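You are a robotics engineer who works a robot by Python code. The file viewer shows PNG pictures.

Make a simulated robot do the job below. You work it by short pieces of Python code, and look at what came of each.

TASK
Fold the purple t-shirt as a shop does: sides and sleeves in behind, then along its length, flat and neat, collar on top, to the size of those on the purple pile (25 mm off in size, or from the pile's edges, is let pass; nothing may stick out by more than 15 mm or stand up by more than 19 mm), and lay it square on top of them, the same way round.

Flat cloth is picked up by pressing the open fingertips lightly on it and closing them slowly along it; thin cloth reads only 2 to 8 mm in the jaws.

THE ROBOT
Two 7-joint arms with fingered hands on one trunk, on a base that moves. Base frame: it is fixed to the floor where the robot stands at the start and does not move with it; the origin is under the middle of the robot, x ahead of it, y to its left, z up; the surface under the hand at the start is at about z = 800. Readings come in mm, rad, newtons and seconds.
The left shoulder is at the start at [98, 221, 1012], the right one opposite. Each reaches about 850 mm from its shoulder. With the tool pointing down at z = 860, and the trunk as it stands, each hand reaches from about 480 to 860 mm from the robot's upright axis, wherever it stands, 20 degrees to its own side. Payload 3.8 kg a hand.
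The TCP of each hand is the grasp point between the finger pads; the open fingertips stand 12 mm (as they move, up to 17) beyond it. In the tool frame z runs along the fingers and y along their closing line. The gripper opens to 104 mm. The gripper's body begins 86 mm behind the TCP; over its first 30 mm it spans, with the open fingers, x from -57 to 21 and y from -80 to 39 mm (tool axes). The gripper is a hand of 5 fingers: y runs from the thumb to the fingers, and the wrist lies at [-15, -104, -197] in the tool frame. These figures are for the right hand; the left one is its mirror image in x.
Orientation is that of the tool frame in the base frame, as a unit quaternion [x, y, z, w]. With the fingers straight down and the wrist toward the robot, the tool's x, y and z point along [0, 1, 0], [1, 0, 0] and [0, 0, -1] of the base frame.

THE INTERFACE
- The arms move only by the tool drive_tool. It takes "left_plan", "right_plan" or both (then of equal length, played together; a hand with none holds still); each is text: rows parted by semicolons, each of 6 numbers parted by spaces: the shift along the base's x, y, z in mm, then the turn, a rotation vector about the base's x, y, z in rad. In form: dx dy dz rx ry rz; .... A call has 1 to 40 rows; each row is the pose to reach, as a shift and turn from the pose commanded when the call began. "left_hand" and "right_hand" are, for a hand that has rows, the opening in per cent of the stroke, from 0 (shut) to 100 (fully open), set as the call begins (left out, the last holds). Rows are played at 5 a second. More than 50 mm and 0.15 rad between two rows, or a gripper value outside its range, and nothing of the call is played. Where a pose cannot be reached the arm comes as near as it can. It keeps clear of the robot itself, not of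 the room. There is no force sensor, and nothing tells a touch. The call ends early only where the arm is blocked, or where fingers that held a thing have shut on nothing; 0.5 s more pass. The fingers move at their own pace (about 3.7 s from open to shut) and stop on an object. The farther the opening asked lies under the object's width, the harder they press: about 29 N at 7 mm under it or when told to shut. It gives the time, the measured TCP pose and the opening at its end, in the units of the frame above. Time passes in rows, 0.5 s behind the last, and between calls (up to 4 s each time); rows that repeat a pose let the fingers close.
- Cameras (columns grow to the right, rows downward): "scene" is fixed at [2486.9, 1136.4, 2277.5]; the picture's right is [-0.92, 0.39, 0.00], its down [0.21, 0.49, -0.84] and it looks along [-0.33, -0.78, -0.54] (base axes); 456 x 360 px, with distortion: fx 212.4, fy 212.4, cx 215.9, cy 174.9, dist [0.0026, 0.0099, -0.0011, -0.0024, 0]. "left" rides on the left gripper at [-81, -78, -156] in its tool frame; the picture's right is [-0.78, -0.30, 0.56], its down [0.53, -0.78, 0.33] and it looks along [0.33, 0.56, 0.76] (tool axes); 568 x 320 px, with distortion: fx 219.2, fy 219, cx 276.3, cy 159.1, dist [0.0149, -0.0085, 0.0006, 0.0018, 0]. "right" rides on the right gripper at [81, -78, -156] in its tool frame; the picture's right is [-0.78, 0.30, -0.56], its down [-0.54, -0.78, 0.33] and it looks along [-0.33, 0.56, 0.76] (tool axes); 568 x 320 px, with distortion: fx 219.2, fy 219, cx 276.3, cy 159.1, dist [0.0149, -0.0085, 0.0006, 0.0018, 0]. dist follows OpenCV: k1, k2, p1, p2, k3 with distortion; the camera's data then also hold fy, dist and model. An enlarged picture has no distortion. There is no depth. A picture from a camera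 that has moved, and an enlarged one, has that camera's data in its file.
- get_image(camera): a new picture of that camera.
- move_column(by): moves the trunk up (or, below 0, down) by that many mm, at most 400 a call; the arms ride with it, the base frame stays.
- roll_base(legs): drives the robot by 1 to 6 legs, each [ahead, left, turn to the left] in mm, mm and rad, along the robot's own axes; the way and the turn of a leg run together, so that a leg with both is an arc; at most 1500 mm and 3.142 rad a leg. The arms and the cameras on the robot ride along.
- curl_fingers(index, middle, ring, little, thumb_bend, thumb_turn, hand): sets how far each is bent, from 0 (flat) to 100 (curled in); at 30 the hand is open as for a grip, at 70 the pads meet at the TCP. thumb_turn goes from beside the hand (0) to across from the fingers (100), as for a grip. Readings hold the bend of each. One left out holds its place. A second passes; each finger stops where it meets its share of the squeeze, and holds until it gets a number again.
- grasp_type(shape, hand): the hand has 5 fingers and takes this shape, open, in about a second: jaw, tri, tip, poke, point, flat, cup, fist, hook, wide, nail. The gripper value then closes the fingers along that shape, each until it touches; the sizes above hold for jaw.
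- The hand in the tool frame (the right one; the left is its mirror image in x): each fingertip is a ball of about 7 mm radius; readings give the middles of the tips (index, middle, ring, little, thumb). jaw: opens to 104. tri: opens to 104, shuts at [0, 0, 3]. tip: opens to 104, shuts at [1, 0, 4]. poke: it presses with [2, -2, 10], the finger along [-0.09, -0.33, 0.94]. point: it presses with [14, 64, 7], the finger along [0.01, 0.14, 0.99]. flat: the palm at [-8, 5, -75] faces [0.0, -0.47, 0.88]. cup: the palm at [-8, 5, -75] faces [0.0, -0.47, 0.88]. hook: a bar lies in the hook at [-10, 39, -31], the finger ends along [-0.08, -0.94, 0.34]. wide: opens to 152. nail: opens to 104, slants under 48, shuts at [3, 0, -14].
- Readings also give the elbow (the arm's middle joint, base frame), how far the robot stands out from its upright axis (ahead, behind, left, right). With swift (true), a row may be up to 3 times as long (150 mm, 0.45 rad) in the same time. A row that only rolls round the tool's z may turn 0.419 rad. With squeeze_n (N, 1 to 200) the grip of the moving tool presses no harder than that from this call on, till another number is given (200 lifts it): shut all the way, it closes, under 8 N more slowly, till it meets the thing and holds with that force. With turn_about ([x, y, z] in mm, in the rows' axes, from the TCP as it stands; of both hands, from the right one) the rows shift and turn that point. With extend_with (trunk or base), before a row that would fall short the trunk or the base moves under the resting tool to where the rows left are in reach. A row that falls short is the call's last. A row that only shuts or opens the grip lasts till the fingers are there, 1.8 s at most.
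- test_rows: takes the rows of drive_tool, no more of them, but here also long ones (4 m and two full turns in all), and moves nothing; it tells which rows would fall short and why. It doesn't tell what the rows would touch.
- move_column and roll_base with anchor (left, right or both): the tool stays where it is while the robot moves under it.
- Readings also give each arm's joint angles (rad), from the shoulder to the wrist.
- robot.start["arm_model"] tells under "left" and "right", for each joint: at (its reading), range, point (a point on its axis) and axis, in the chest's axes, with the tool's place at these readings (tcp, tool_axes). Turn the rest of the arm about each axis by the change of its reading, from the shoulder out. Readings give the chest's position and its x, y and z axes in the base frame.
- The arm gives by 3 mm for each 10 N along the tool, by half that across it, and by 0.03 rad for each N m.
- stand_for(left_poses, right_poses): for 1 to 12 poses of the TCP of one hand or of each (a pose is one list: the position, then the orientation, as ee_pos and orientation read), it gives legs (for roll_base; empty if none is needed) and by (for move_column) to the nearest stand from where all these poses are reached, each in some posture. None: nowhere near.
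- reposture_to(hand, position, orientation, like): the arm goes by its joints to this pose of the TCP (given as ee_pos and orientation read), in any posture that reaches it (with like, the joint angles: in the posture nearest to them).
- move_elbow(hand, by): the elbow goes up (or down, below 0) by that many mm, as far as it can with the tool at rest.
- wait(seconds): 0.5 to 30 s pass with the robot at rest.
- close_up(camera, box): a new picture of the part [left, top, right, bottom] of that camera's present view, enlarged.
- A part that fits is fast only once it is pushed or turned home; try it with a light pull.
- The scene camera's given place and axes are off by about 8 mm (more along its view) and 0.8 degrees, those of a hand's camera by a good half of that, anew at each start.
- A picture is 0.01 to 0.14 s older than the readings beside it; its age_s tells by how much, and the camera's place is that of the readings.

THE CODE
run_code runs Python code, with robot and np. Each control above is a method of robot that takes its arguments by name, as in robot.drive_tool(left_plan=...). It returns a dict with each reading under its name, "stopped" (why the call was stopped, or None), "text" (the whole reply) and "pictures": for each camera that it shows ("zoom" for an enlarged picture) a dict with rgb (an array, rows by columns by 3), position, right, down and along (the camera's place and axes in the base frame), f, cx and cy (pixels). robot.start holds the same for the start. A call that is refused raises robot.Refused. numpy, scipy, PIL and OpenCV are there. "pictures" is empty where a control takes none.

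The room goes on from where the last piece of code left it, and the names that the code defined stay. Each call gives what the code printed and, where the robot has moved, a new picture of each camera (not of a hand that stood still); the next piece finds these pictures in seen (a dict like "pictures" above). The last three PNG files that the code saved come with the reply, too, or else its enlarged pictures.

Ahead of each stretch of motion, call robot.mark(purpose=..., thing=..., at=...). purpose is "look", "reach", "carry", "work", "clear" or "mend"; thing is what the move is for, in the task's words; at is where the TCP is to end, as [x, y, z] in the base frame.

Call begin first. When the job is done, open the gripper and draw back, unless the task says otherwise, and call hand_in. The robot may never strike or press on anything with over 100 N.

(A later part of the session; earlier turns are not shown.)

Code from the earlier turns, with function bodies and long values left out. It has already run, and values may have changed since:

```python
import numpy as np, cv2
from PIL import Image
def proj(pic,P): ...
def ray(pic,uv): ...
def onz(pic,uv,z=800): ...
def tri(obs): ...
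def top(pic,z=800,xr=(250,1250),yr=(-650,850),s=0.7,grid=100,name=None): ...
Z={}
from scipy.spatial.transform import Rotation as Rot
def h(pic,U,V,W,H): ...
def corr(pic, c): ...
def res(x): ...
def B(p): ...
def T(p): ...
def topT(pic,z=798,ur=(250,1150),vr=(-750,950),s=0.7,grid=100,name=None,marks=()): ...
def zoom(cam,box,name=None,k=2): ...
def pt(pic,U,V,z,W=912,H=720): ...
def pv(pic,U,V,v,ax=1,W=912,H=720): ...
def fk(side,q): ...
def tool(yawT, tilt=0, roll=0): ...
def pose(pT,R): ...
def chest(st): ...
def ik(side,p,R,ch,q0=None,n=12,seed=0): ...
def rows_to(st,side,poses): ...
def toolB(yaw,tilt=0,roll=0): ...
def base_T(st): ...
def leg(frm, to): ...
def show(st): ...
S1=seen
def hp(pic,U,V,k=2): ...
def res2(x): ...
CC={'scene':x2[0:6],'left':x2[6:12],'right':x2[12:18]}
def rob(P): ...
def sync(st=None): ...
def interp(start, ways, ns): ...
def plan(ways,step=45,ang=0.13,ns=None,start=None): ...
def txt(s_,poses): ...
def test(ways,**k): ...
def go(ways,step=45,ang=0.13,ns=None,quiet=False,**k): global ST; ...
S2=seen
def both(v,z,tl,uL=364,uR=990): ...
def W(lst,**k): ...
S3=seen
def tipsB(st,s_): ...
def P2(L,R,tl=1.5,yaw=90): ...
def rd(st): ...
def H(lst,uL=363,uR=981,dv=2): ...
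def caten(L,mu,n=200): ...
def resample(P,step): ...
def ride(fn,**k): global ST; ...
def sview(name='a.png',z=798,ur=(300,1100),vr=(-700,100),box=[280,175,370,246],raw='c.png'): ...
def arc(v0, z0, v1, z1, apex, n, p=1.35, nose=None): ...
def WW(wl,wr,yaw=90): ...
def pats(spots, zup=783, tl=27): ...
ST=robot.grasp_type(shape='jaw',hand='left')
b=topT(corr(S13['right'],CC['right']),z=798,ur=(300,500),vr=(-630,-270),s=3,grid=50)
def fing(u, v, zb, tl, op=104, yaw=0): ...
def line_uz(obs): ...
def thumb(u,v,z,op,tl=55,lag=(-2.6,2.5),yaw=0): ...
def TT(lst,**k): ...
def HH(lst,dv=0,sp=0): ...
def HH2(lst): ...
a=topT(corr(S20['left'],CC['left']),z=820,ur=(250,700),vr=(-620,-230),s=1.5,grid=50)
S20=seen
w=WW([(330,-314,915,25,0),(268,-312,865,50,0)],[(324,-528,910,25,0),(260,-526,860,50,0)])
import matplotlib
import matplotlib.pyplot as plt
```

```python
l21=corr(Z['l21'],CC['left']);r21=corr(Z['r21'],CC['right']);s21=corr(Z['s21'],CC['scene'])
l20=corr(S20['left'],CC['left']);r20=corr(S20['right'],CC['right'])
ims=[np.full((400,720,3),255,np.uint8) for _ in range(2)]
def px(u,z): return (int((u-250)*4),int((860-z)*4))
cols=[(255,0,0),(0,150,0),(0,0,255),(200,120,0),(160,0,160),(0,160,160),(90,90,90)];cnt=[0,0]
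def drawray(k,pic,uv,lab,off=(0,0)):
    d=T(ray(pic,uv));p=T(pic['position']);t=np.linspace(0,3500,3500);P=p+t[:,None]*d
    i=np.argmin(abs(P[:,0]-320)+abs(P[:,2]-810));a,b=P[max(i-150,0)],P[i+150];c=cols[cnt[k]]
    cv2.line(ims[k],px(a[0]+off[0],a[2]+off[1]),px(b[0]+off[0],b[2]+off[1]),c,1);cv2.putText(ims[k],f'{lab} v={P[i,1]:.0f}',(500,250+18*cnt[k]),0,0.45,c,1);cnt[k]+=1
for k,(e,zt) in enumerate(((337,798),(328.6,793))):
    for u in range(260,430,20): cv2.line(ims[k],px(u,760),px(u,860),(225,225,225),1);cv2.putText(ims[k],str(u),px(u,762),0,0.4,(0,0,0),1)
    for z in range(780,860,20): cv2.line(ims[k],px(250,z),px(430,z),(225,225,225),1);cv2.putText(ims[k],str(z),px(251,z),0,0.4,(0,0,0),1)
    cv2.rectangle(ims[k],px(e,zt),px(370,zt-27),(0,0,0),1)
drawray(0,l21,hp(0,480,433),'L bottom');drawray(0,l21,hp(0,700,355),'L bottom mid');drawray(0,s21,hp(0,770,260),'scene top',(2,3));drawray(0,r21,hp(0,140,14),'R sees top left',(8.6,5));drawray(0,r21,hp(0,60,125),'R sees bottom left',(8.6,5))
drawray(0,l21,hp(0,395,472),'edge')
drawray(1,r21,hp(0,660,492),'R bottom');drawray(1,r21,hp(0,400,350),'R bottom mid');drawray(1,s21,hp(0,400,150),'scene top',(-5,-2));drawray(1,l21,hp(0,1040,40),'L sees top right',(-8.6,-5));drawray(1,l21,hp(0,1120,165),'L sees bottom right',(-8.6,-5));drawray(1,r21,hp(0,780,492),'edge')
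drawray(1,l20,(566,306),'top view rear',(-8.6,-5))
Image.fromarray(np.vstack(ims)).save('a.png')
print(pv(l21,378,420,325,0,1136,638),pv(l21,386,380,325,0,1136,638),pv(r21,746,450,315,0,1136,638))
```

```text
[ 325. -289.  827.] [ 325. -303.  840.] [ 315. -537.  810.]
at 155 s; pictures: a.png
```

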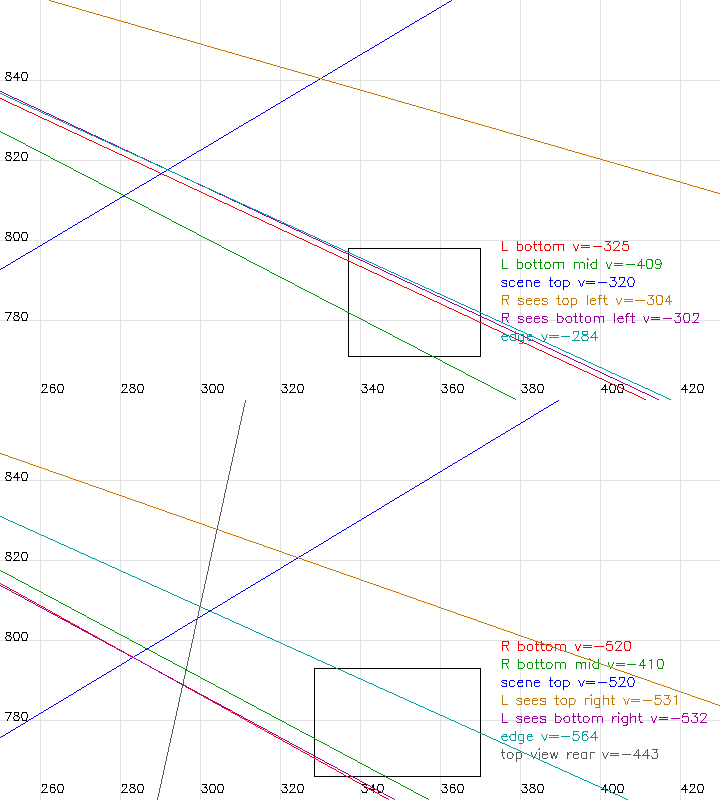

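```python
vL2,vR2=-314,-523
def T2(lst): return WW([thumb(u,vL2,zl,op,tl) for u,zl,zr,op,tl in lst],[thumb(u-4,vR2,zr,op,tl) for u,zl,zr,op,tl in lst])
w=T2([(262,785,770,75,65),(300,775,758,75,74),(319,778,760,75,75),(320.5,788,770,75,75)])
test({k:w[k]+T2([(321,800,795,9,75)])[k]+WW([(315,vL2,900,55,0),(330,vL2,1050,25,0),(340,vL2,1200,0,0)],[(310,vR2,895,55,0),(325,vR2,1045,25,0),(335,vR2,1195,0,0)])[k] for k in w});
```

```text
every row is in reach
at 155 s; pictures: scene
```

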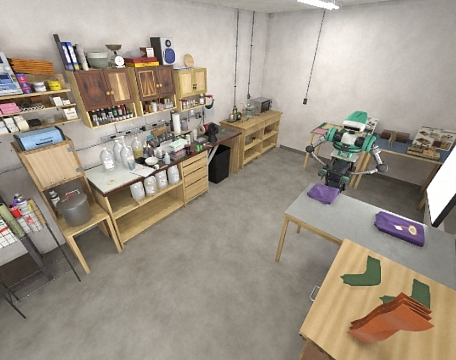

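```python
go(w,step=[25,20,12,8],quiet=True,left_hand=72,right_hand=72);rd(ST)
print(T(tipsB(ST,'left')).round(1),T(tipsB(ST,'right')).round(1))
zoom('left',[200,90,440,290],'a.png');zoom('right',[150,90,390,290],'b.png');zoom('scene',[300,176,344,211],'c.png');
```

```text
left [ 326.6 -314.1  832.9] lag [-5.2 -0.1  3.4] w 76.0 rot [0.005 0.007 0.002] tipz [867.7 867.9 869.3 870.8 782.6] [41.0, 42.0, 41.0, 44.0, 41.0, 99.0]
right [ 324.1 -523.3  815.6] lag [-3.7 -0.3  4.1] w 74.2 rot [0.005 0.001 0.   ] tipz [850.3 850.9 852.2 856.9 763.4] [41.0, 41.0, 41.0, 41.0, 42.0, 99.0]
[[ 342.3 -320.2  874.7]
 [ 342.  -303.   874.9]
 [ 338.5 -285.9  876.3]
 [ 325.6 -273.1  877.8]
 [ 317.6 -314.4  789.6]] [[ 339.5 -517.8  857.3]
 [ 339.1 -535.2  857.9]
 [ 336.3 -550.6  859.2]
 [ 323.  -567.2  863.9]
 [ 315.  -523.9  770.4]]
at 158 s; pictures: scene, right, left, a.png, b.png, c.png
```

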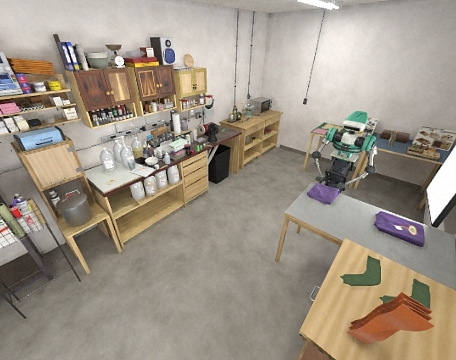

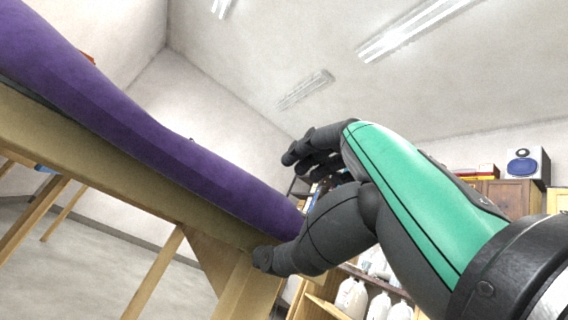

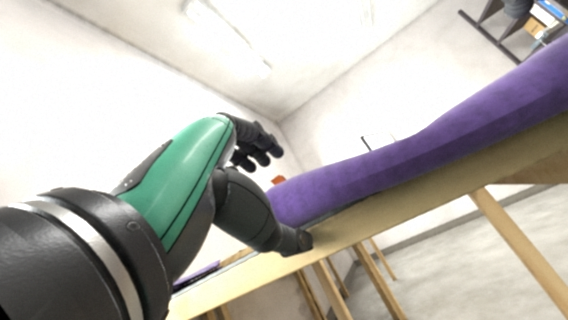

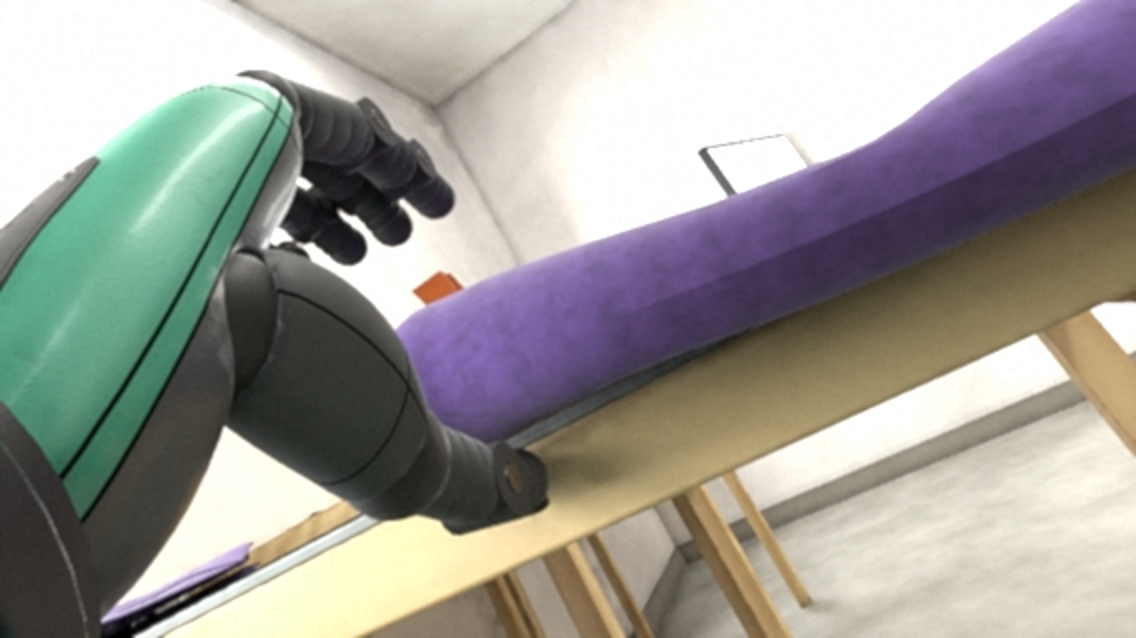

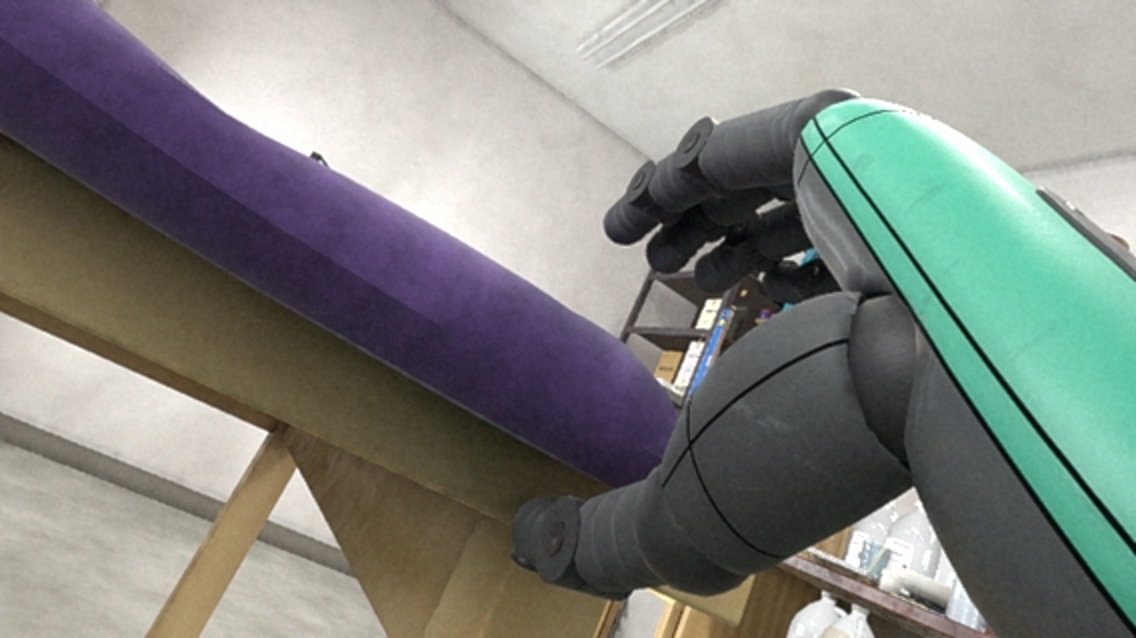

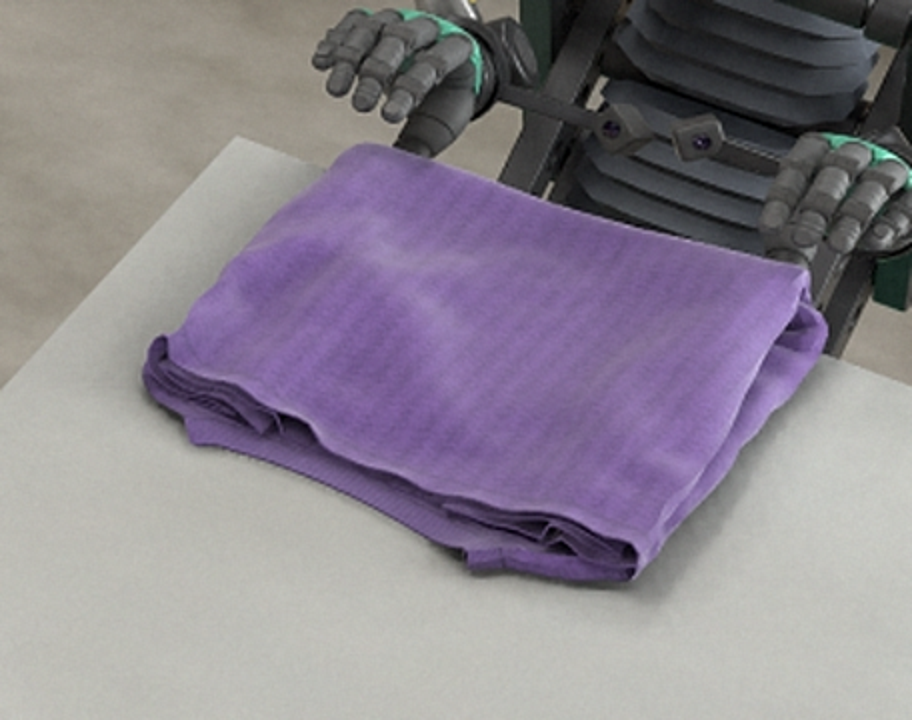

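```python
vL2,vR2=-318,-521
n=13
ops=np.r_[np.linspace(71,9.4,n),9.4,9.4,9.4];f=np.r_[np.linspace(0.15,1,n)**0.6,1,1,1]
wl=[thumb(321.5+3*k,vL2,788+13*k,op,75,lag=(-3.5,3)) for k,op in zip(f,ops)];wr=[thumb(317+1*k,vR2,770+26*k,op,75,lag=(-3,3)) for k,op in zip(f,ops)]
r=test(WW(wl[::3],wr[::3]))
if 'every row' in r['text']:
    robot.mark(purpose='work',thing='purple t-shirt',at=list(map(float,B(wl[-1][:3]))))
    go(WW(wl,wr),ns=[1]*len(wl),quiet=True,left_hand=0,right_hand=0);rd(ST)
    print(T(tipsB(ST,'left')).round(1),T(tipsB(ST,'right')).round(1),ST['left_fingertips'],ST['right_fingertips'])
    zoom('left',[200,90,440,290],'a.png');zoom('right',[150,90,390,290],'b.png');zoom('scene',[300,176,344,211],'c.png');
```

```text
every row is in reach
left [ 321.5 -318.9  815.2] lag [-6.7 -0.9  4.8] w 0.0 rot [0.002 0.004 0.002] tipz [810.8 808.7 807.9 849.6 792. ] [70.0, 71.0, 72.0, 46.0, 63.0, 100.0]
right [ 317.  -520.3  810.4] lag [-4.2  0.7  5. ] w 0.0 rot [ 0.007 -0.003  0.   ] tipz [807.5 802.8 803.5 807.7 792.2] [66.0, 71.0, 72.0, 72.0, 68.0, 100.0]
[[ 326.4 -325.8  817.8]
 [ 324.8 -305.6  815.7]
 [ 322.8 -291.7  814.9]
 [ 321.2 -277.3  856.6]
 [ 320.4 -317.2  799. ]] [[ 322.9 -513.9  814.5]
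 [ 320.7 -532.3  809.8]
 [ 317.2 -547.9  810.5]
 [ 306.  -563.4  814.7]
 [ 318.  -518.6  799.2]] [[-6.9, 3.8, 4.0], [13.3, 1.3, 3.1], [27.2, 0.0, 1.4], [41.7, 39.8, -11.1], [1.7, -15.9, 3.1]] [[6.4, 5.4, 4.7], [-12.0, 0.4, 3.7], [-27.6, 0.3, 0.1], [-43.1, 1.7, -11.8], [1.6, -10.6, 3.9]]
at 162 s; pictures: scene, right, left, a.png, b.png, c.png
```

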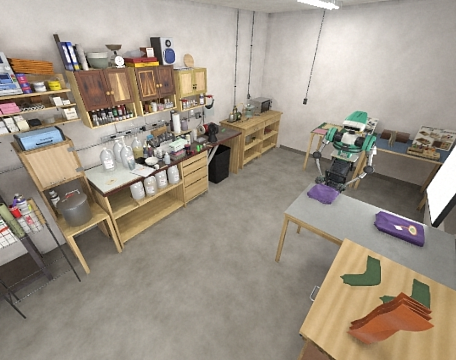

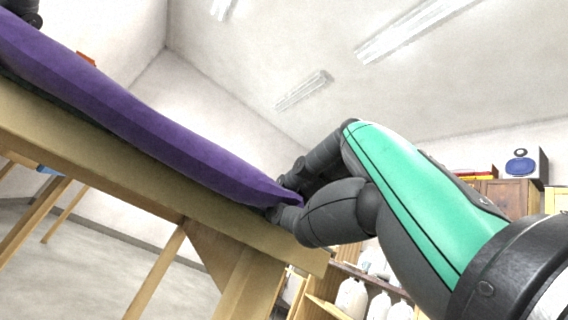

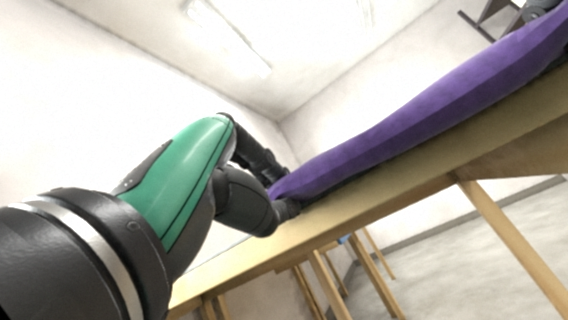

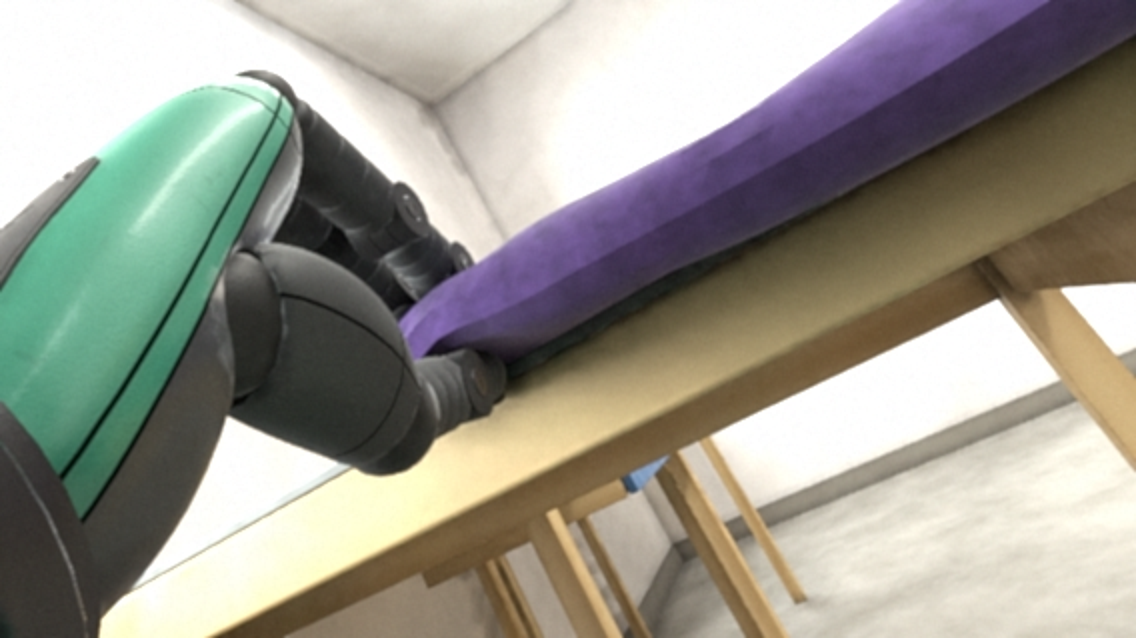

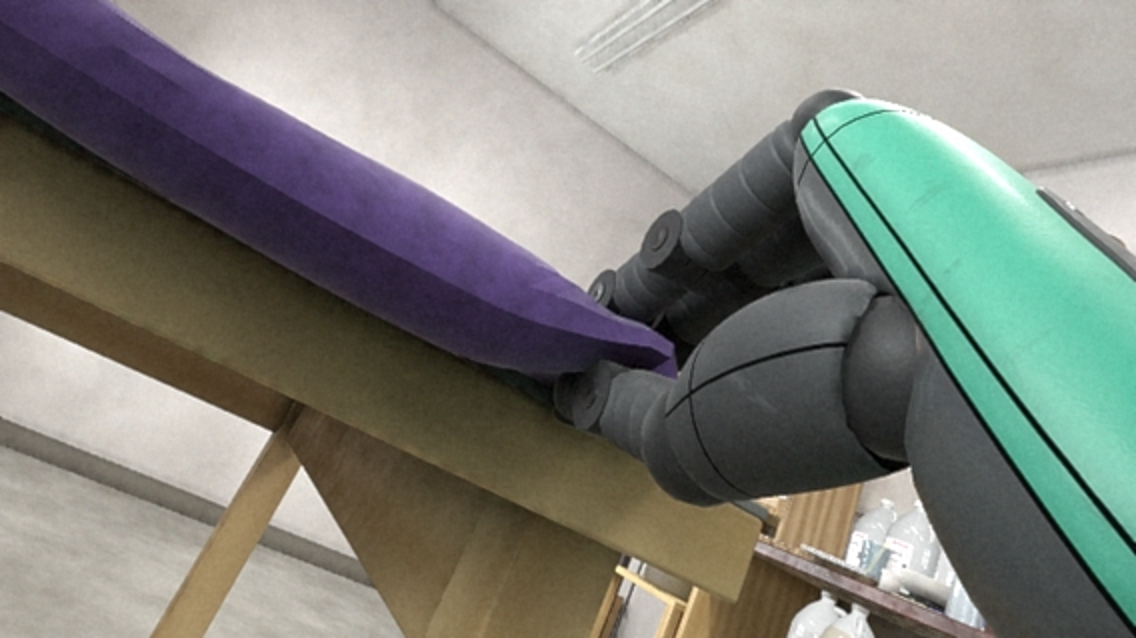

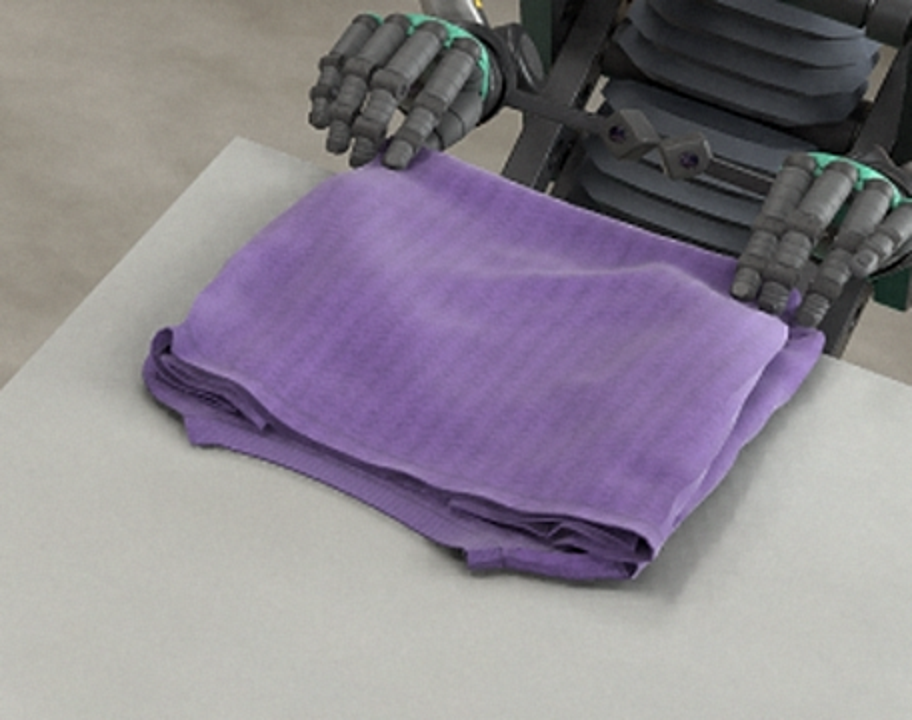

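```python
robot.mark(purpose='carry',thing='purple t-shirt',at=list(map(float,B([380,vL2,1190]))))
def H3(lst): return WW([(u+3,vL2,z+2,tl,0) for u,z,tl in lst],[(u-3,vR2,z-3,tl,0) for u,z,tl in lst])
w=H3([(323,830,70),(326,900,50),(345,1030,24),(380,1130,6),(400,1190,0)])
test(w)
go(w,step=[12,24,28,28,22],quiet=True);rd(ST);show(ST)
zoom('scene',[300,150,364,215],'c.png');
```

```text
every row is in reach
left [ 398.3 -318.5 1195.7] lag [-4.7 -0.5  3.7] w 0.0 rot [ 0.003  0.002 -0.005] tipz [1184.7 1184.4 1187.4 1199.9 1185.8] [70.0, 71.0, 72.0, 46.0, 64.0, 100.0]
right [ 393.4 -520.7 1190.8] lag [-3.6  0.3  3.8] w 0.0 rot [ 0.004 -0.002 -0.006] tipz [1178.6 1180.8 1183.6 1195.4 1180.2] [67.0, 72.0, 72.0, 72.0, 69.0, 100.0]
stopped: None t 165.8 base [-165.  -439.5   -0.8] trunk [-338.0, 118.0] chest [-186. -439. 1267.] out [610.0, 360.0, 410.0, 390.0]
left T [ 398.3 -318.5 1195.7] w 0.0 q [1.255, 0.457, -0.712, 1.655, 0.705, -1.806, 0.693] elb [ 119. -110. 1193.]
right T [ 393.4 -520.7 1190.8] w 0.0 q [1.318, 0.389, -0.831, 1.625, 0.723, -1.78, 0.801] elb [ 123. -755. 1205.]
at 166 s; pictures: scene, right, left, c.png
```

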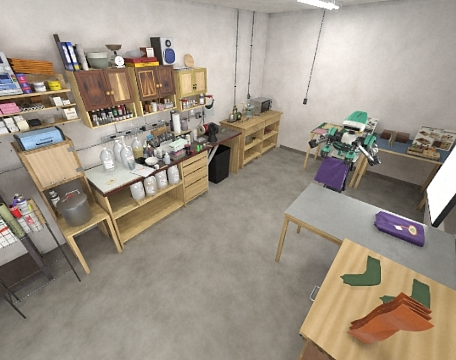

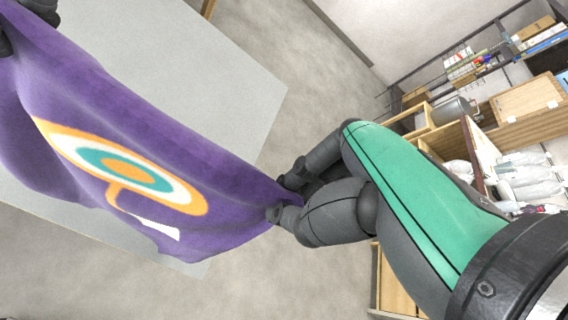

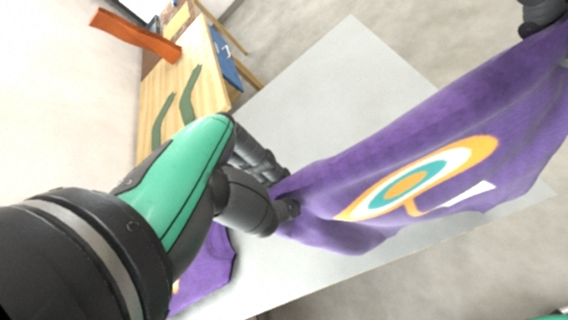

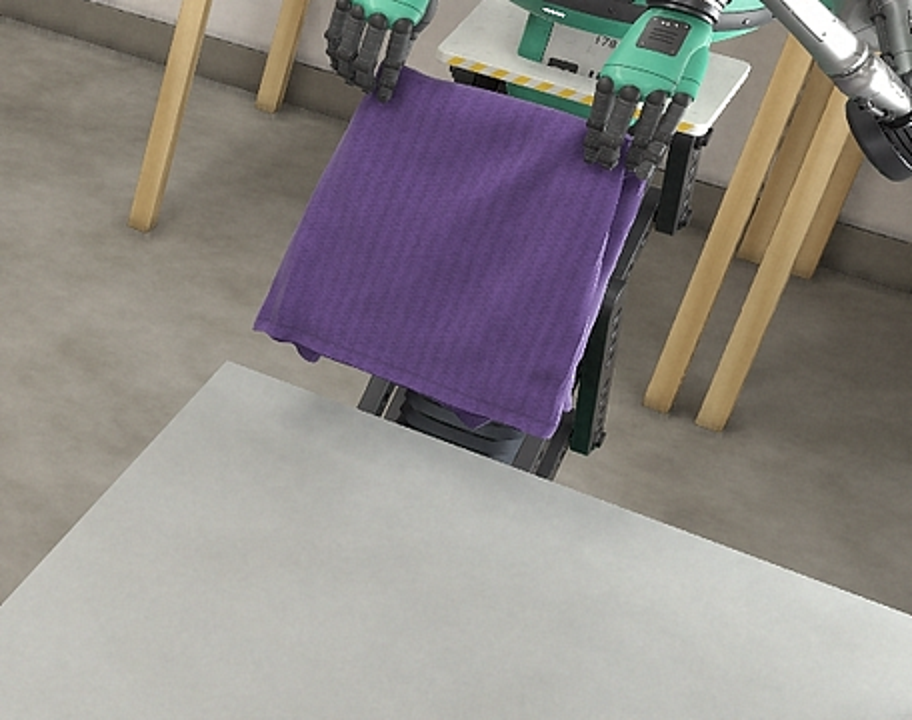

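```python
c=lambda S:corr(S['left'],CC['left'])
P,e=tri([(c(S2),(265,60)),(c(S3),(212,12)),(c(S1),(179,123))]);print('panel corner',T(P).round(0),np.round(e,1))
PC=np.array([547.5,444.0]);PYAW=94.5
def pilepose(s,z,tl,yaw=PYAW,lat=0,half=102.5):
    # s: along the pile's axis from its fold end (negative toward the collar); gives left and right (u,v,z,tilt,yaw)
    a=np.radians(yaw);ax=np.array([np.cos(a),np.sin(a)]);lf=np.array([-np.sin(a),np.cos(a)])
    c0=PC+ax*s+lf*lat
    return (*(c0+lf*half),z+2,tl,yaw),(*(c0-lf*half),z-3,tl,yaw)
def PW(lst,**k):
    a=[pilepose(*e,**k) for e in lst];return WW([e[0] for e in a],[e[1] for e in a])
def remap(w,stand):
    bu,bv,bh=base_T(ST);Rz=Rot.from_euler('z',np.radians(bh-stand[2])).as_matrix()
    return {k:[(Rz@(np.array(p)-[stand[0],stand[1],0])+[bu,bv,0],Rz@R) for p,R in v] for k,v in w.items()}
def tq(w):
    pl=plan(w,ns=[1]*len(w['left']))
    r=robot.test_rows(**{s_+'_plan':txt(s_,pl[s_]) for s_ in pl})
    return ' | '.join(l[:150] for l in r['text'].split('\n') if 'fingertips' not in l)
first=[(-400,1160,0),(-340,1140,0),(-200,1030,-10)]
second=[(-200,1030,-10),(-100,930,-22),(-30,856,-32),(15,850,-20),(15,910,-10)]
for st_ in [(40,-60,45),(40,-120,50),(60,-80,60),(40,0,35),(40,60,45),(40,120,35),(60,100,55),(60,160,45)]:
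    print(st_,'\n  A',tq(remap(PW(first),st_)),'\n  B',tq(remap(PW(second),st_)))
```

```text
panel corner [296. 530. 785.] [4.7 7.8 6.2]
(40, -60, 45) 
  A left hand would fall short: row 1, 2 (row 1: joint 2, 6 at its end (1 is at the shoulder); short by 59.0 mm and 0.105 rad; another posture of the arm  
  B left hand would fall short: row 3, 4, 5 (row 3: the arm is stretched; short by 30.0 mm and 0.052 rad; another posture of the arm reaches the last pose | right hand would fall short: row 2, 3, 4, 5 (row 2: the arm is stretched; short by 119.0 mm and 0.175 rad; no clear posture reaches the last pose from
(40, -120, 50) 
  A left hand would fall short: row 1, 2 (row 1: joint 2 at its end (1 is at the shoulder); short by 49.0 mm and 0.087 rad; another posture of the arm rea | right hand would fall short: row 3 (row 3: the arm is stretched; short by 9.0 mm and 0.017 rad; the last pose is in reach with the trunk moved by -50. 
  B left hand would fall short: row 2, 3, 4, 5 (row 2: the arm is stretched; short by 9.0 mm and 0.017 rad; the last pose is in reach with the trunk moved | right hand would fall short: row 1, 2, 3, 4, 5 (row 1: the arm is stretched; short by 8.0 mm and 0.017 rad; no clear posture reaches the last pose fro
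(60, -80, 60) 
  A left hand would fall short: row 1, 2, 3 (row 1: joint 2 at its end (1 is at the shoulder); short by 101.0 mm and 0.105 rad; the last pose is in reach  
  B left hand would fall short: row 2, 3, 4, 5 (row 2: joint 2 at its end (1 is at the shoulder); short by 13.0 mm and 0.017 rad; the last pose is in reac | right hand would fall short: row 2, 3, 4, 5 (row 2: the arm is stretched; short by 42.0 mm and 0.052 rad; the last pose is in reach with the trunk mov
(40, 0, 35) 
  A left hand would fall short: row 1, 2 (row 1: joint 2, 6 at its end (1 is at the shoulder); short by 54.0 mm and 0.14 rad; another posture of the arm r 
  B right hand would fall short: row 2, 3, 4, 5 (row 2: the arm is stretched; short by 120.0 mm and 0.175 rad; no clear posture reaches the last pose from
(40, 60, 45) 
  A left hand would fall short: row 1, 2, 3 (row 1: joint 2 at its end (1 is at the shoulder); short by 145.0 mm and 0.227 rad; the last pose is in reach  
  B right hand would fall short: row 2, 3, 4, 5 (row 2: the arm is stretched; short by 5.0 mm and 0.0 rad; the last pose is in reach with the trunk moved 
(40, 120, 35) 
  A left hand would fall short: row 1, 2, 3 (row 1: joint 2, 6 at its end (1 is at the shoulder); short by 148.0 mm and 0.297 rad; the last pose is in rea 
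  B right hand would fall short: row 2, 3, 4, 5 (row 2: the arm is stretched; short by 6.0 mm and 0.0 rad; the last pose is in reach with the trunk moved 
(60, 100, 55) 
  A left hand would fall short: row 1, 2, 3 (row 1: joint 2 at its end (1 is at the shoulder); short by 204.0 mm and 0.209 rad; no clear posture reaches t 
  B left hand would fall short: row 1, 2 (row 1: joint 2 at its end (1 is at the shoulder); short by 36.0 mm and 0.052 rad; another posture of the arm rea | right hand would fall short: row 3, 4 (row 3: the arm is stretched; short by 13.0 mm and 0.017 rad; another posture of the arm reaches the last pose; 
(60, 160, 45) 
  A left hand would fall short: row 1, 2, 3 (row 1: joint 2 at its end (1 is at the shoulder); short by 214.0 mm and 0.297 rad; no clear posture reaches t 
  B left hand would fall short: row 1 (row 1: joint 2 at its end (1 is at the shoulder); short by 24.0 mm and 0.035 rad; another posture of the arm reache | right hand would fall short: row 3, 4 (row 3: the arm is stretched; short by 9.0 mm and 0.017 rad; another posture of the arm reaches the last pose; w
at 167 s; pictures: scene
```

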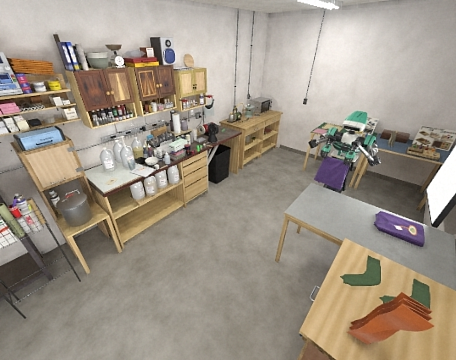

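```python
Z['pan']=zoom('scene',[380,120,456,240],'a.png')
Image.fromarray(S2['left']['rgb']).resize((1136,640)).save('b.png')
Image.fromarray(S3['left']['rgb']).resize((1136,640)).save('c.png')
```

```text
at 167 s; pictures: a.png, b.png, c.png
```

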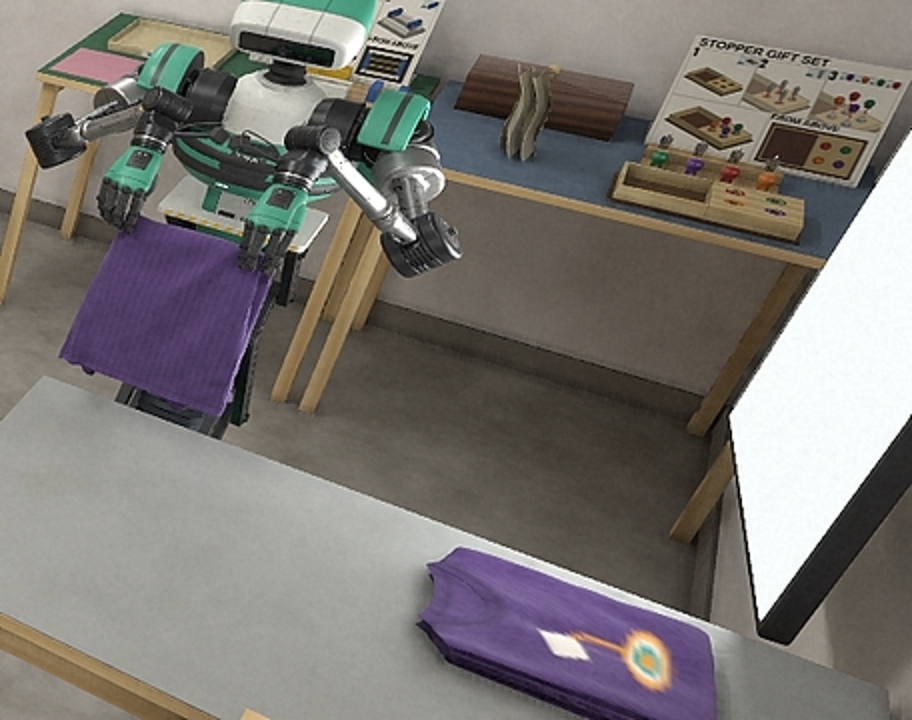

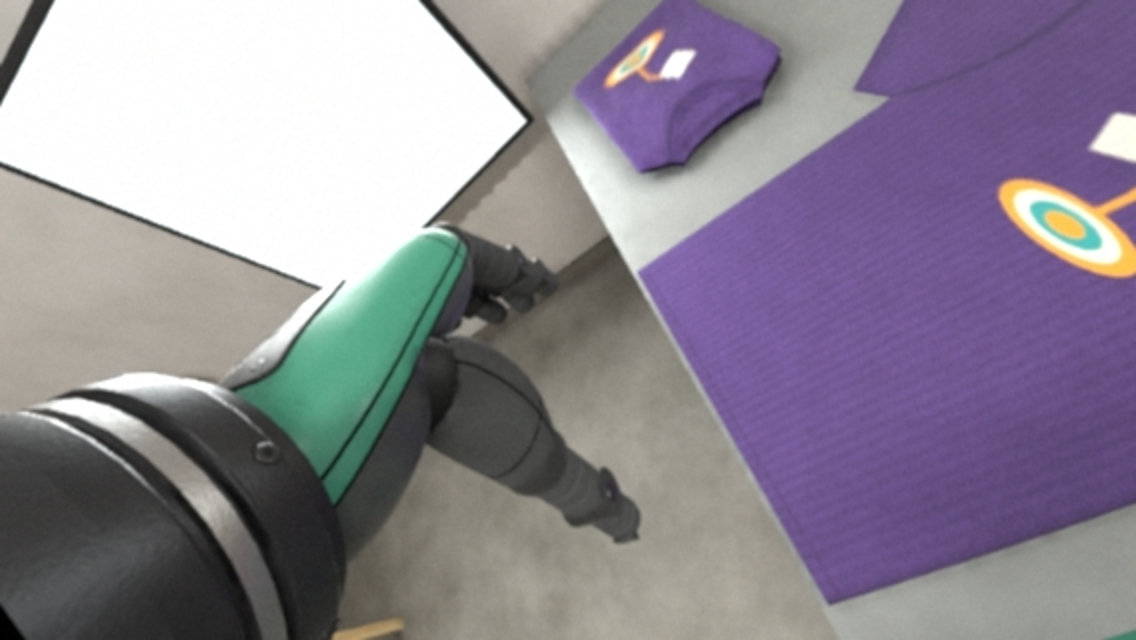

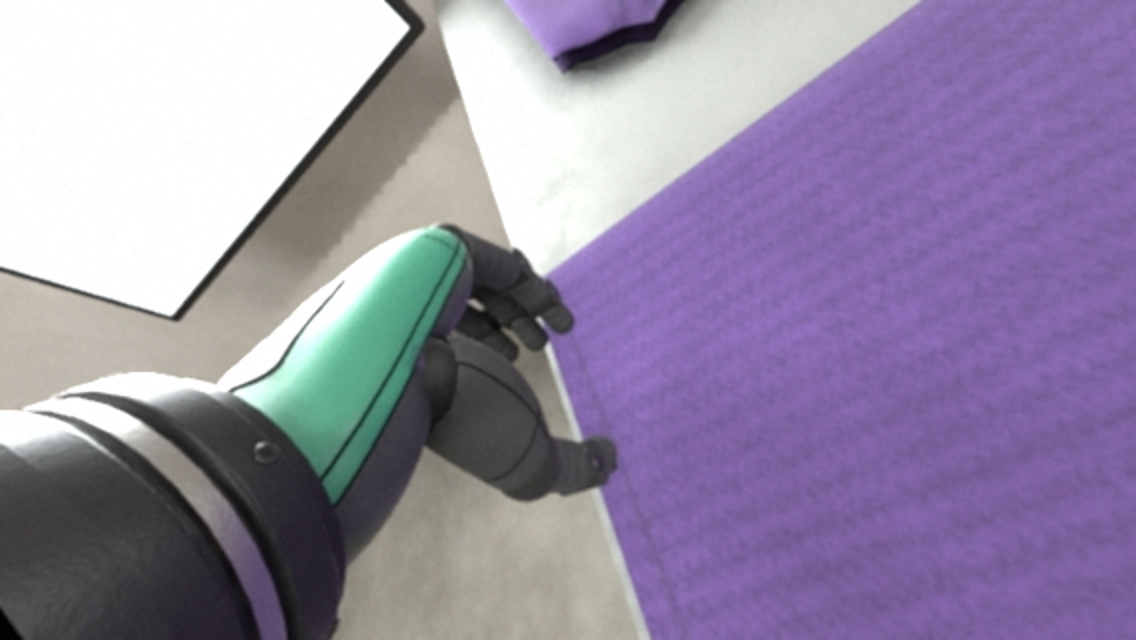

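```python
pn=corr(Z['pan'],CC['scene'])
for nm,o in dict(front=[(c(S2),hp(0,530,121)),(c(S3),hp(0,422,26)),(c(S1),(179,123)),(pn,hp(0,758,632))],back=[(c(S3),hp(0,177,319)),(pn,hp(0,728,412))]).items():
    P,e=tri(o);print(nm,T(P).round(0),np.round(e,1))
for z in (1000,1100,1200,1300): print(z,pt(pn,911,425,z),pt(pn,911,132,z))
for u in (250,300): print(pv(pn,911,420,u,0))
```

```text
front [296. 507. 794.] [6.6 7.9 7.2 6.7]
back [-383.  431.  805.] [6.3 6.3]
1000 [-133.  596. 1000.] [-1777.   639.  1000.]
1100 [  92.  547. 1100.] [-1422.   587.  1100.]
1200 [ 317.  499. 1200.] [-1067.   535.  1200.]
1300 [ 542.  450. 1300.] [-712.  483. 1300.]
[ 250.  510. 1177.]
[ 300.  499. 1199.]
at 167 s; pictures: none, as the robot has not moved
```

```python
zc=corr(zoom('scene',[300,150,364,215]),CC['scene'])
for u in (385,400,415): print(u,[pv(zc,*p,u,0) for p in [(255,327),(552,436),(310,360),(478,428),(405,68)]])
def remap2(w,stand,dtr):
    # dtr: trunk lowered by that much (shoulder goes forward about 0.22 of it)
    w=remap(w,stand);bh=np.radians(base_T(ST)[2]);sh=np.array([-0.22*dtr*np.cos(bh),-0.22*dtr*np.sin(bh),dtr])
    return {k:[(p+sh,R) for p,R in v] for k,v in w.items()}
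def short(w):
    t=tq(w); import re
    return 'ok' if 'every row' in t else ' | '.join(re.sub(r' hand would fall short:| \(1 is at the shoulder\)','',x)[:70] for x in t.split(' | '))
A_=[(-270,1150,-5),(-270,1096,-5),(-210,1035,-8),(-150,975,-10)]
B_=[(-150,975,-10),(-90,915,-12),(-30,856,-14),(15,852,-2),(20,900,5)]
for dtr in (0,100):
  for st_ in [(90,-100,25),(90,-50,25),(90,-150,35),(90,-100,35),(90,-200,45),(90,-150,45)]:
    print(dtr,st_,'A',short(remap2(PW(A_),st_,dtr)))
  for st_ in [(90,20,35),(90,60,35),(90,0,45),(90,40,45),(90,80,45),(90,0,55)]:
    print(dtr,st_,'B',short(remap2(PW(B_),st_,dtr)))
```

```text
385 [array([ 385., -575.,  878.]), array([ 385., -280.,  877.]), array([ 385., -514.,  863.]), array([ 385., -344.,  856.]), array([ 385., -508., 1211.])]
400 [array([ 400., -572.,  887.]), array([ 400., -278.,  886.]), array([ 400., -511.,  872.]), array([ 400., -342.,  865.]), array([ 400., -505., 1218.])]
415 [array([ 415., -568.,  896.]), array([ 415., -276.,  895.]), array([ 415., -507.,  881.]), array([ 415., -340.,  874.]), array([ 415., -502., 1225.])]
0 (90, -100, 25) A right row 1, 2, 3, 4 (row 1: the arm is stretched; short by 4.0 mm and
0 (90, -50, 25) A right row 3, 4 (row 3: the arm is stretched; short by 18.0 mm and 0.01
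0 (90, -150, 35) A right row 3, 4 (row 3: the arm is stretched; short by 74.0 mm and 0.05
0 (90, -100, 35) A right row 3, 4 (row 3: the arm is stretched; short by 7.0 mm and 0.0 r
0 (90, -200, 45) A right row 3, 4 (row 3: the arm is stretched; short by 65.0 mm and 0.05
0 (90, -150, 45) A right row 4 (row 4: the arm is stretched; short by 85.0 mm and 0.035 r
0 (90, 20, 35) B right row 2, 3, 4, 5 (row 2: the arm is stretched; short by 32.0 mm an
0 (90, 60, 35) B right row 3, 4, 5 (row 3: the arm is stretched; short by 73.0 mm and 0
0 (90, 0, 45) B right row 3, 4, 5 (row 3: the arm is stretched; short by 79.0 mm and 0
0 (90, 40, 45) B right row 3, 4, 5 (row 3: the arm is stretched; short by 38.0 mm and 0
0 (90, 80, 45) B right row 4 (row 4: the arm is stretched; short by 35.0 mm and 0.157 r
0 (90, 0, 55) B right row 3, 4, 5 (row 3: the arm is stretched; short by 27.0 mm and 0
100 (90, -100, 25) A right row 1, 3, 4 (row 1: the arm is stretched; short by 5.0 mm and 0.
100 (90, -50, 25) A right row 4 (row 4: the arm is stretched; short by 64.0 mm and 0.017 r
100 (90, -150, 35) A right row 3, 4 (row 3: the arm is stretched; short by 51.0 mm and 0.03
100 (90, -100, 35) A right row 4 (row 4: the arm is stretched; short by 54.0 mm and 0.017 r
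100 (90, -200, 45) A right row 3, 4 (row 3: the arm is stretched; short by 43.0 mm and 0.01
100 (90, -150, 45) A right row 4 (row 4: the arm is stretched; short by 50.0 mm and 0.017 r
100 (90, 20, 35) B right row 3, 4, 5 (row 3: the arm is stretched; short by 59.0 mm and 0
100 (90, 60, 35) B right row 3, 4 (row 3: the arm is stretched; short by 11.0 mm and 0.0 
100 (90, 0, 45) B right row 3, 4 (row 3: the arm is stretched; short by 21.0 mm and 0.0 
100 (90, 40, 45) B ok
100 (90, 80, 45) B ok
100 (90, 0, 55) B ok
at 167 s; pictures: scene, 292_zoom.png
```

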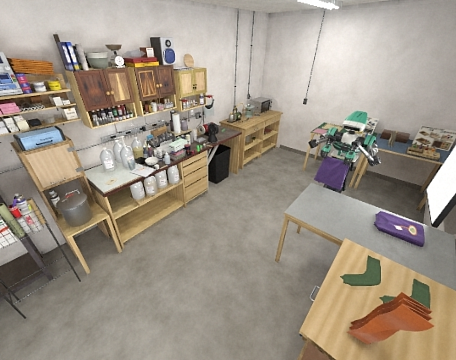

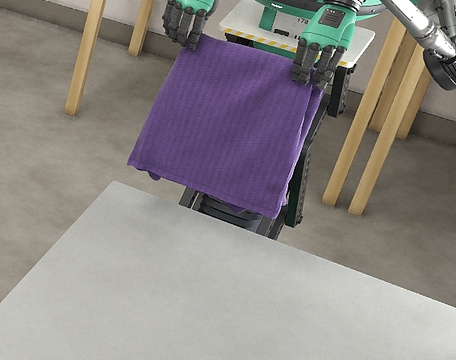

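```python
Z['s22']=zoom('scene',[310,156,354,194],'a.png');Z['l22']=zoom('left',[260,60,568,290],'b.png');Z['r22']=zoom('right',[0,40,310,290],'c.png')
```

```text
at 167 s; pictures: a.png, b.png, c.png
```

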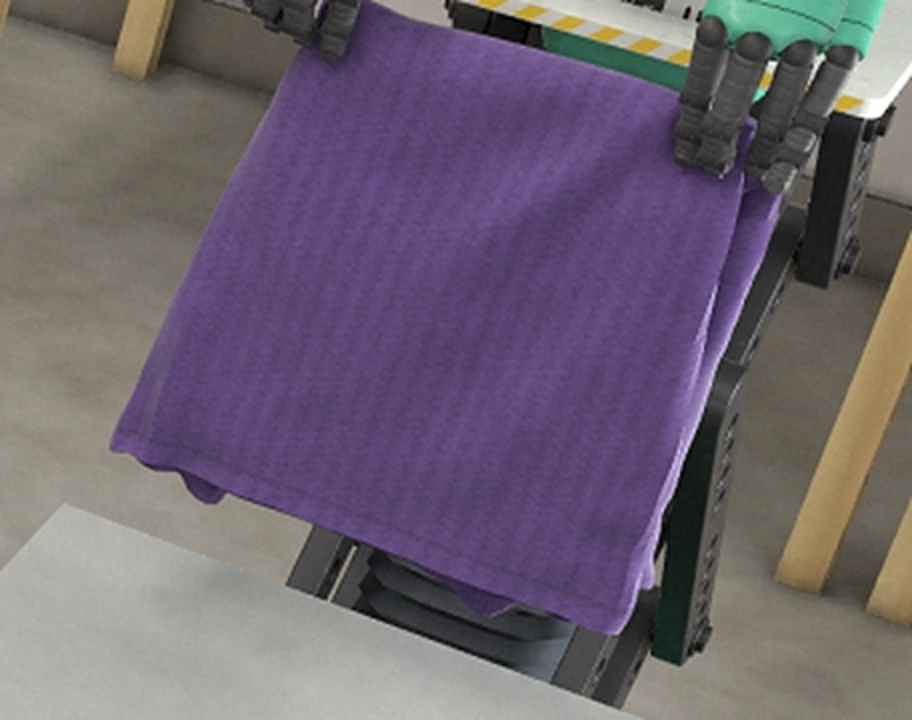

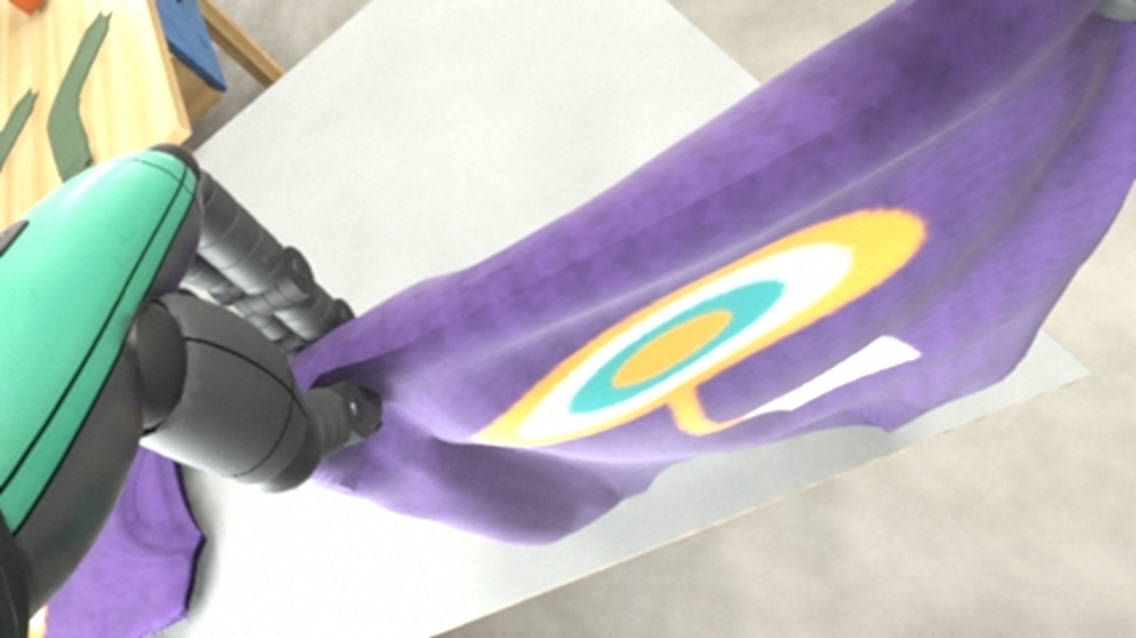

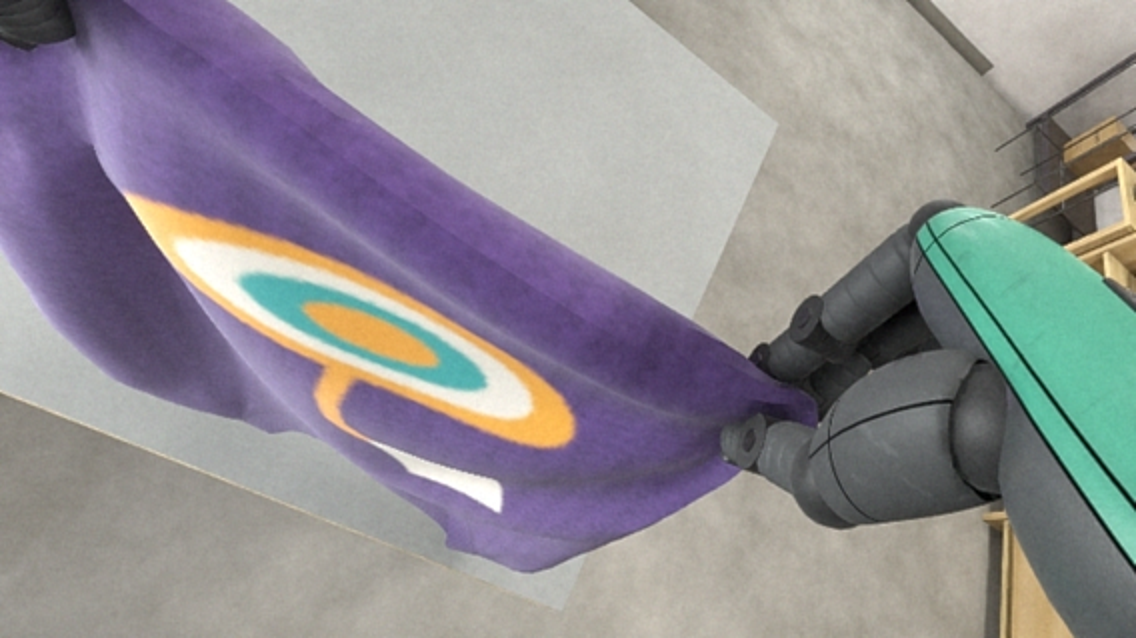

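```python
AB=[(-270,1150,-10),(-270,1103,-10),(-210,1040,-10),(-150,978,-10),(-90,915,-12),(-25,856,-14),(15,852,-2),(20,900,5)]
for dtr in (100,140):
  for st_ in [(90,50,42),(90,30,45),(90,10,50),(90,-10,55),(90,-40,60),(105,20,42),(105,0,45),(105,-20,50),(105,-50,55)]:
    print(dtr,st_,short(remap2(PW(AB),st_,dtr)))
for st_ in [(90,-60,35),(90,-30,35),(90,-100,45),(90,-70,45),(90,-40,45)]:
    print(st_,'A',short(remap2(PW(AB[:4]),st_,100)))
```

```text
100 (90, 50, 42) ok
100 (90, 30, 45) ok
100 (90, 10, 50) ok
100 (90, -10, 55) ok
100 (90, -40, 60) left row 1 (row 1: joint 2 at its end; short by 6.0 mm and 0.0 rad; an
100 (105, 20, 42) right row 6, 7 (row 6: the arm is stretched; short by 6.0 mm and 0.0 r
100 (105, 0, 45) right row 6, 7 (row 6: the arm is stretched; short by 12.0 mm and 0.0 
100 (105, -20, 50) right row 6, 7 (row 6: the arm is stretched; short by 7.0 mm and 0.0 r
100 (105, -50, 55) right row 6, 7 (row 6: the arm is stretched; short by 14.0 mm and 0.0 
140 (90, 50, 42) ok
140 (90, 30, 45) ok
140 (90, 10, 50) ok
140 (90, -10, 55) ok
140 (90, -40, 60) left row 1, 2 (row 1: joint 2 at its end; short by 12.0 mm and 0.017 r
140 (105, 20, 42) ok
140 (105, 0, 45) ok
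140 (105, -20, 50) ok
140 (105, -50, 55) ok
(90, -60, 35) A ok
(90, -30, 35) A ok
(90, -100, 45) A ok
(90, -70, 45) A ok
(90, -40, 45) A ok
at 167 s; pictures: scene
```

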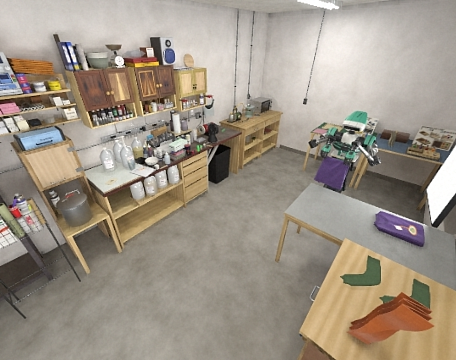

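```python
for st_ in [(82,30,44),(82,20,47),(82,45,40)]:
  for s0,tl in [(-320,-10),(-350,-15),(-380,-20)]:
    print(st_,s0,tl,short(remap2(PW([(s0,1160,tl),(s0+50,1105,tl)]+AB[2:]),st_,140)))
```

```text
(82, 30, 44) -320 -10 left row 1 (row 1: joint 2, 6 at its end; short by 11.0 mm and 0.017 r
(82, 30, 44) -350 -15 left row 1 (row 1: joint 2 at its end; short by 24.0 mm and 0.052 rad;
(82, 30, 44) -380 -20 left row 1, 2 (row 1: joint 2 at its end; short by 36.0 mm and 0.07 ra
(82, 20, 47) -320 -10 left row 1 (row 1: joint 2 at its end; short by 20.0 mm and 0.035 rad;
(82, 20, 47) -350 -15 left row 1, 2 (row 1: joint 2 at its end; short by 32.0 mm and 0.052 r
(82, 20, 47) -380 -20 left row 1, 2 (row 1: joint 2 at its end; short by 43.0 mm and 0.07 ra
(82, 45, 40) -320 -10 ok
(82, 45, 40) -350 -15 left row 1 (row 1: joint 2, 6 at its end; short by 13.0 mm and 0.017 r
(82, 45, 40) -380 -20 left row 1 (row 1: joint 2 at its end; short by 27.0 mm and 0.052 rad;
at 167 s; pictures: scene
```

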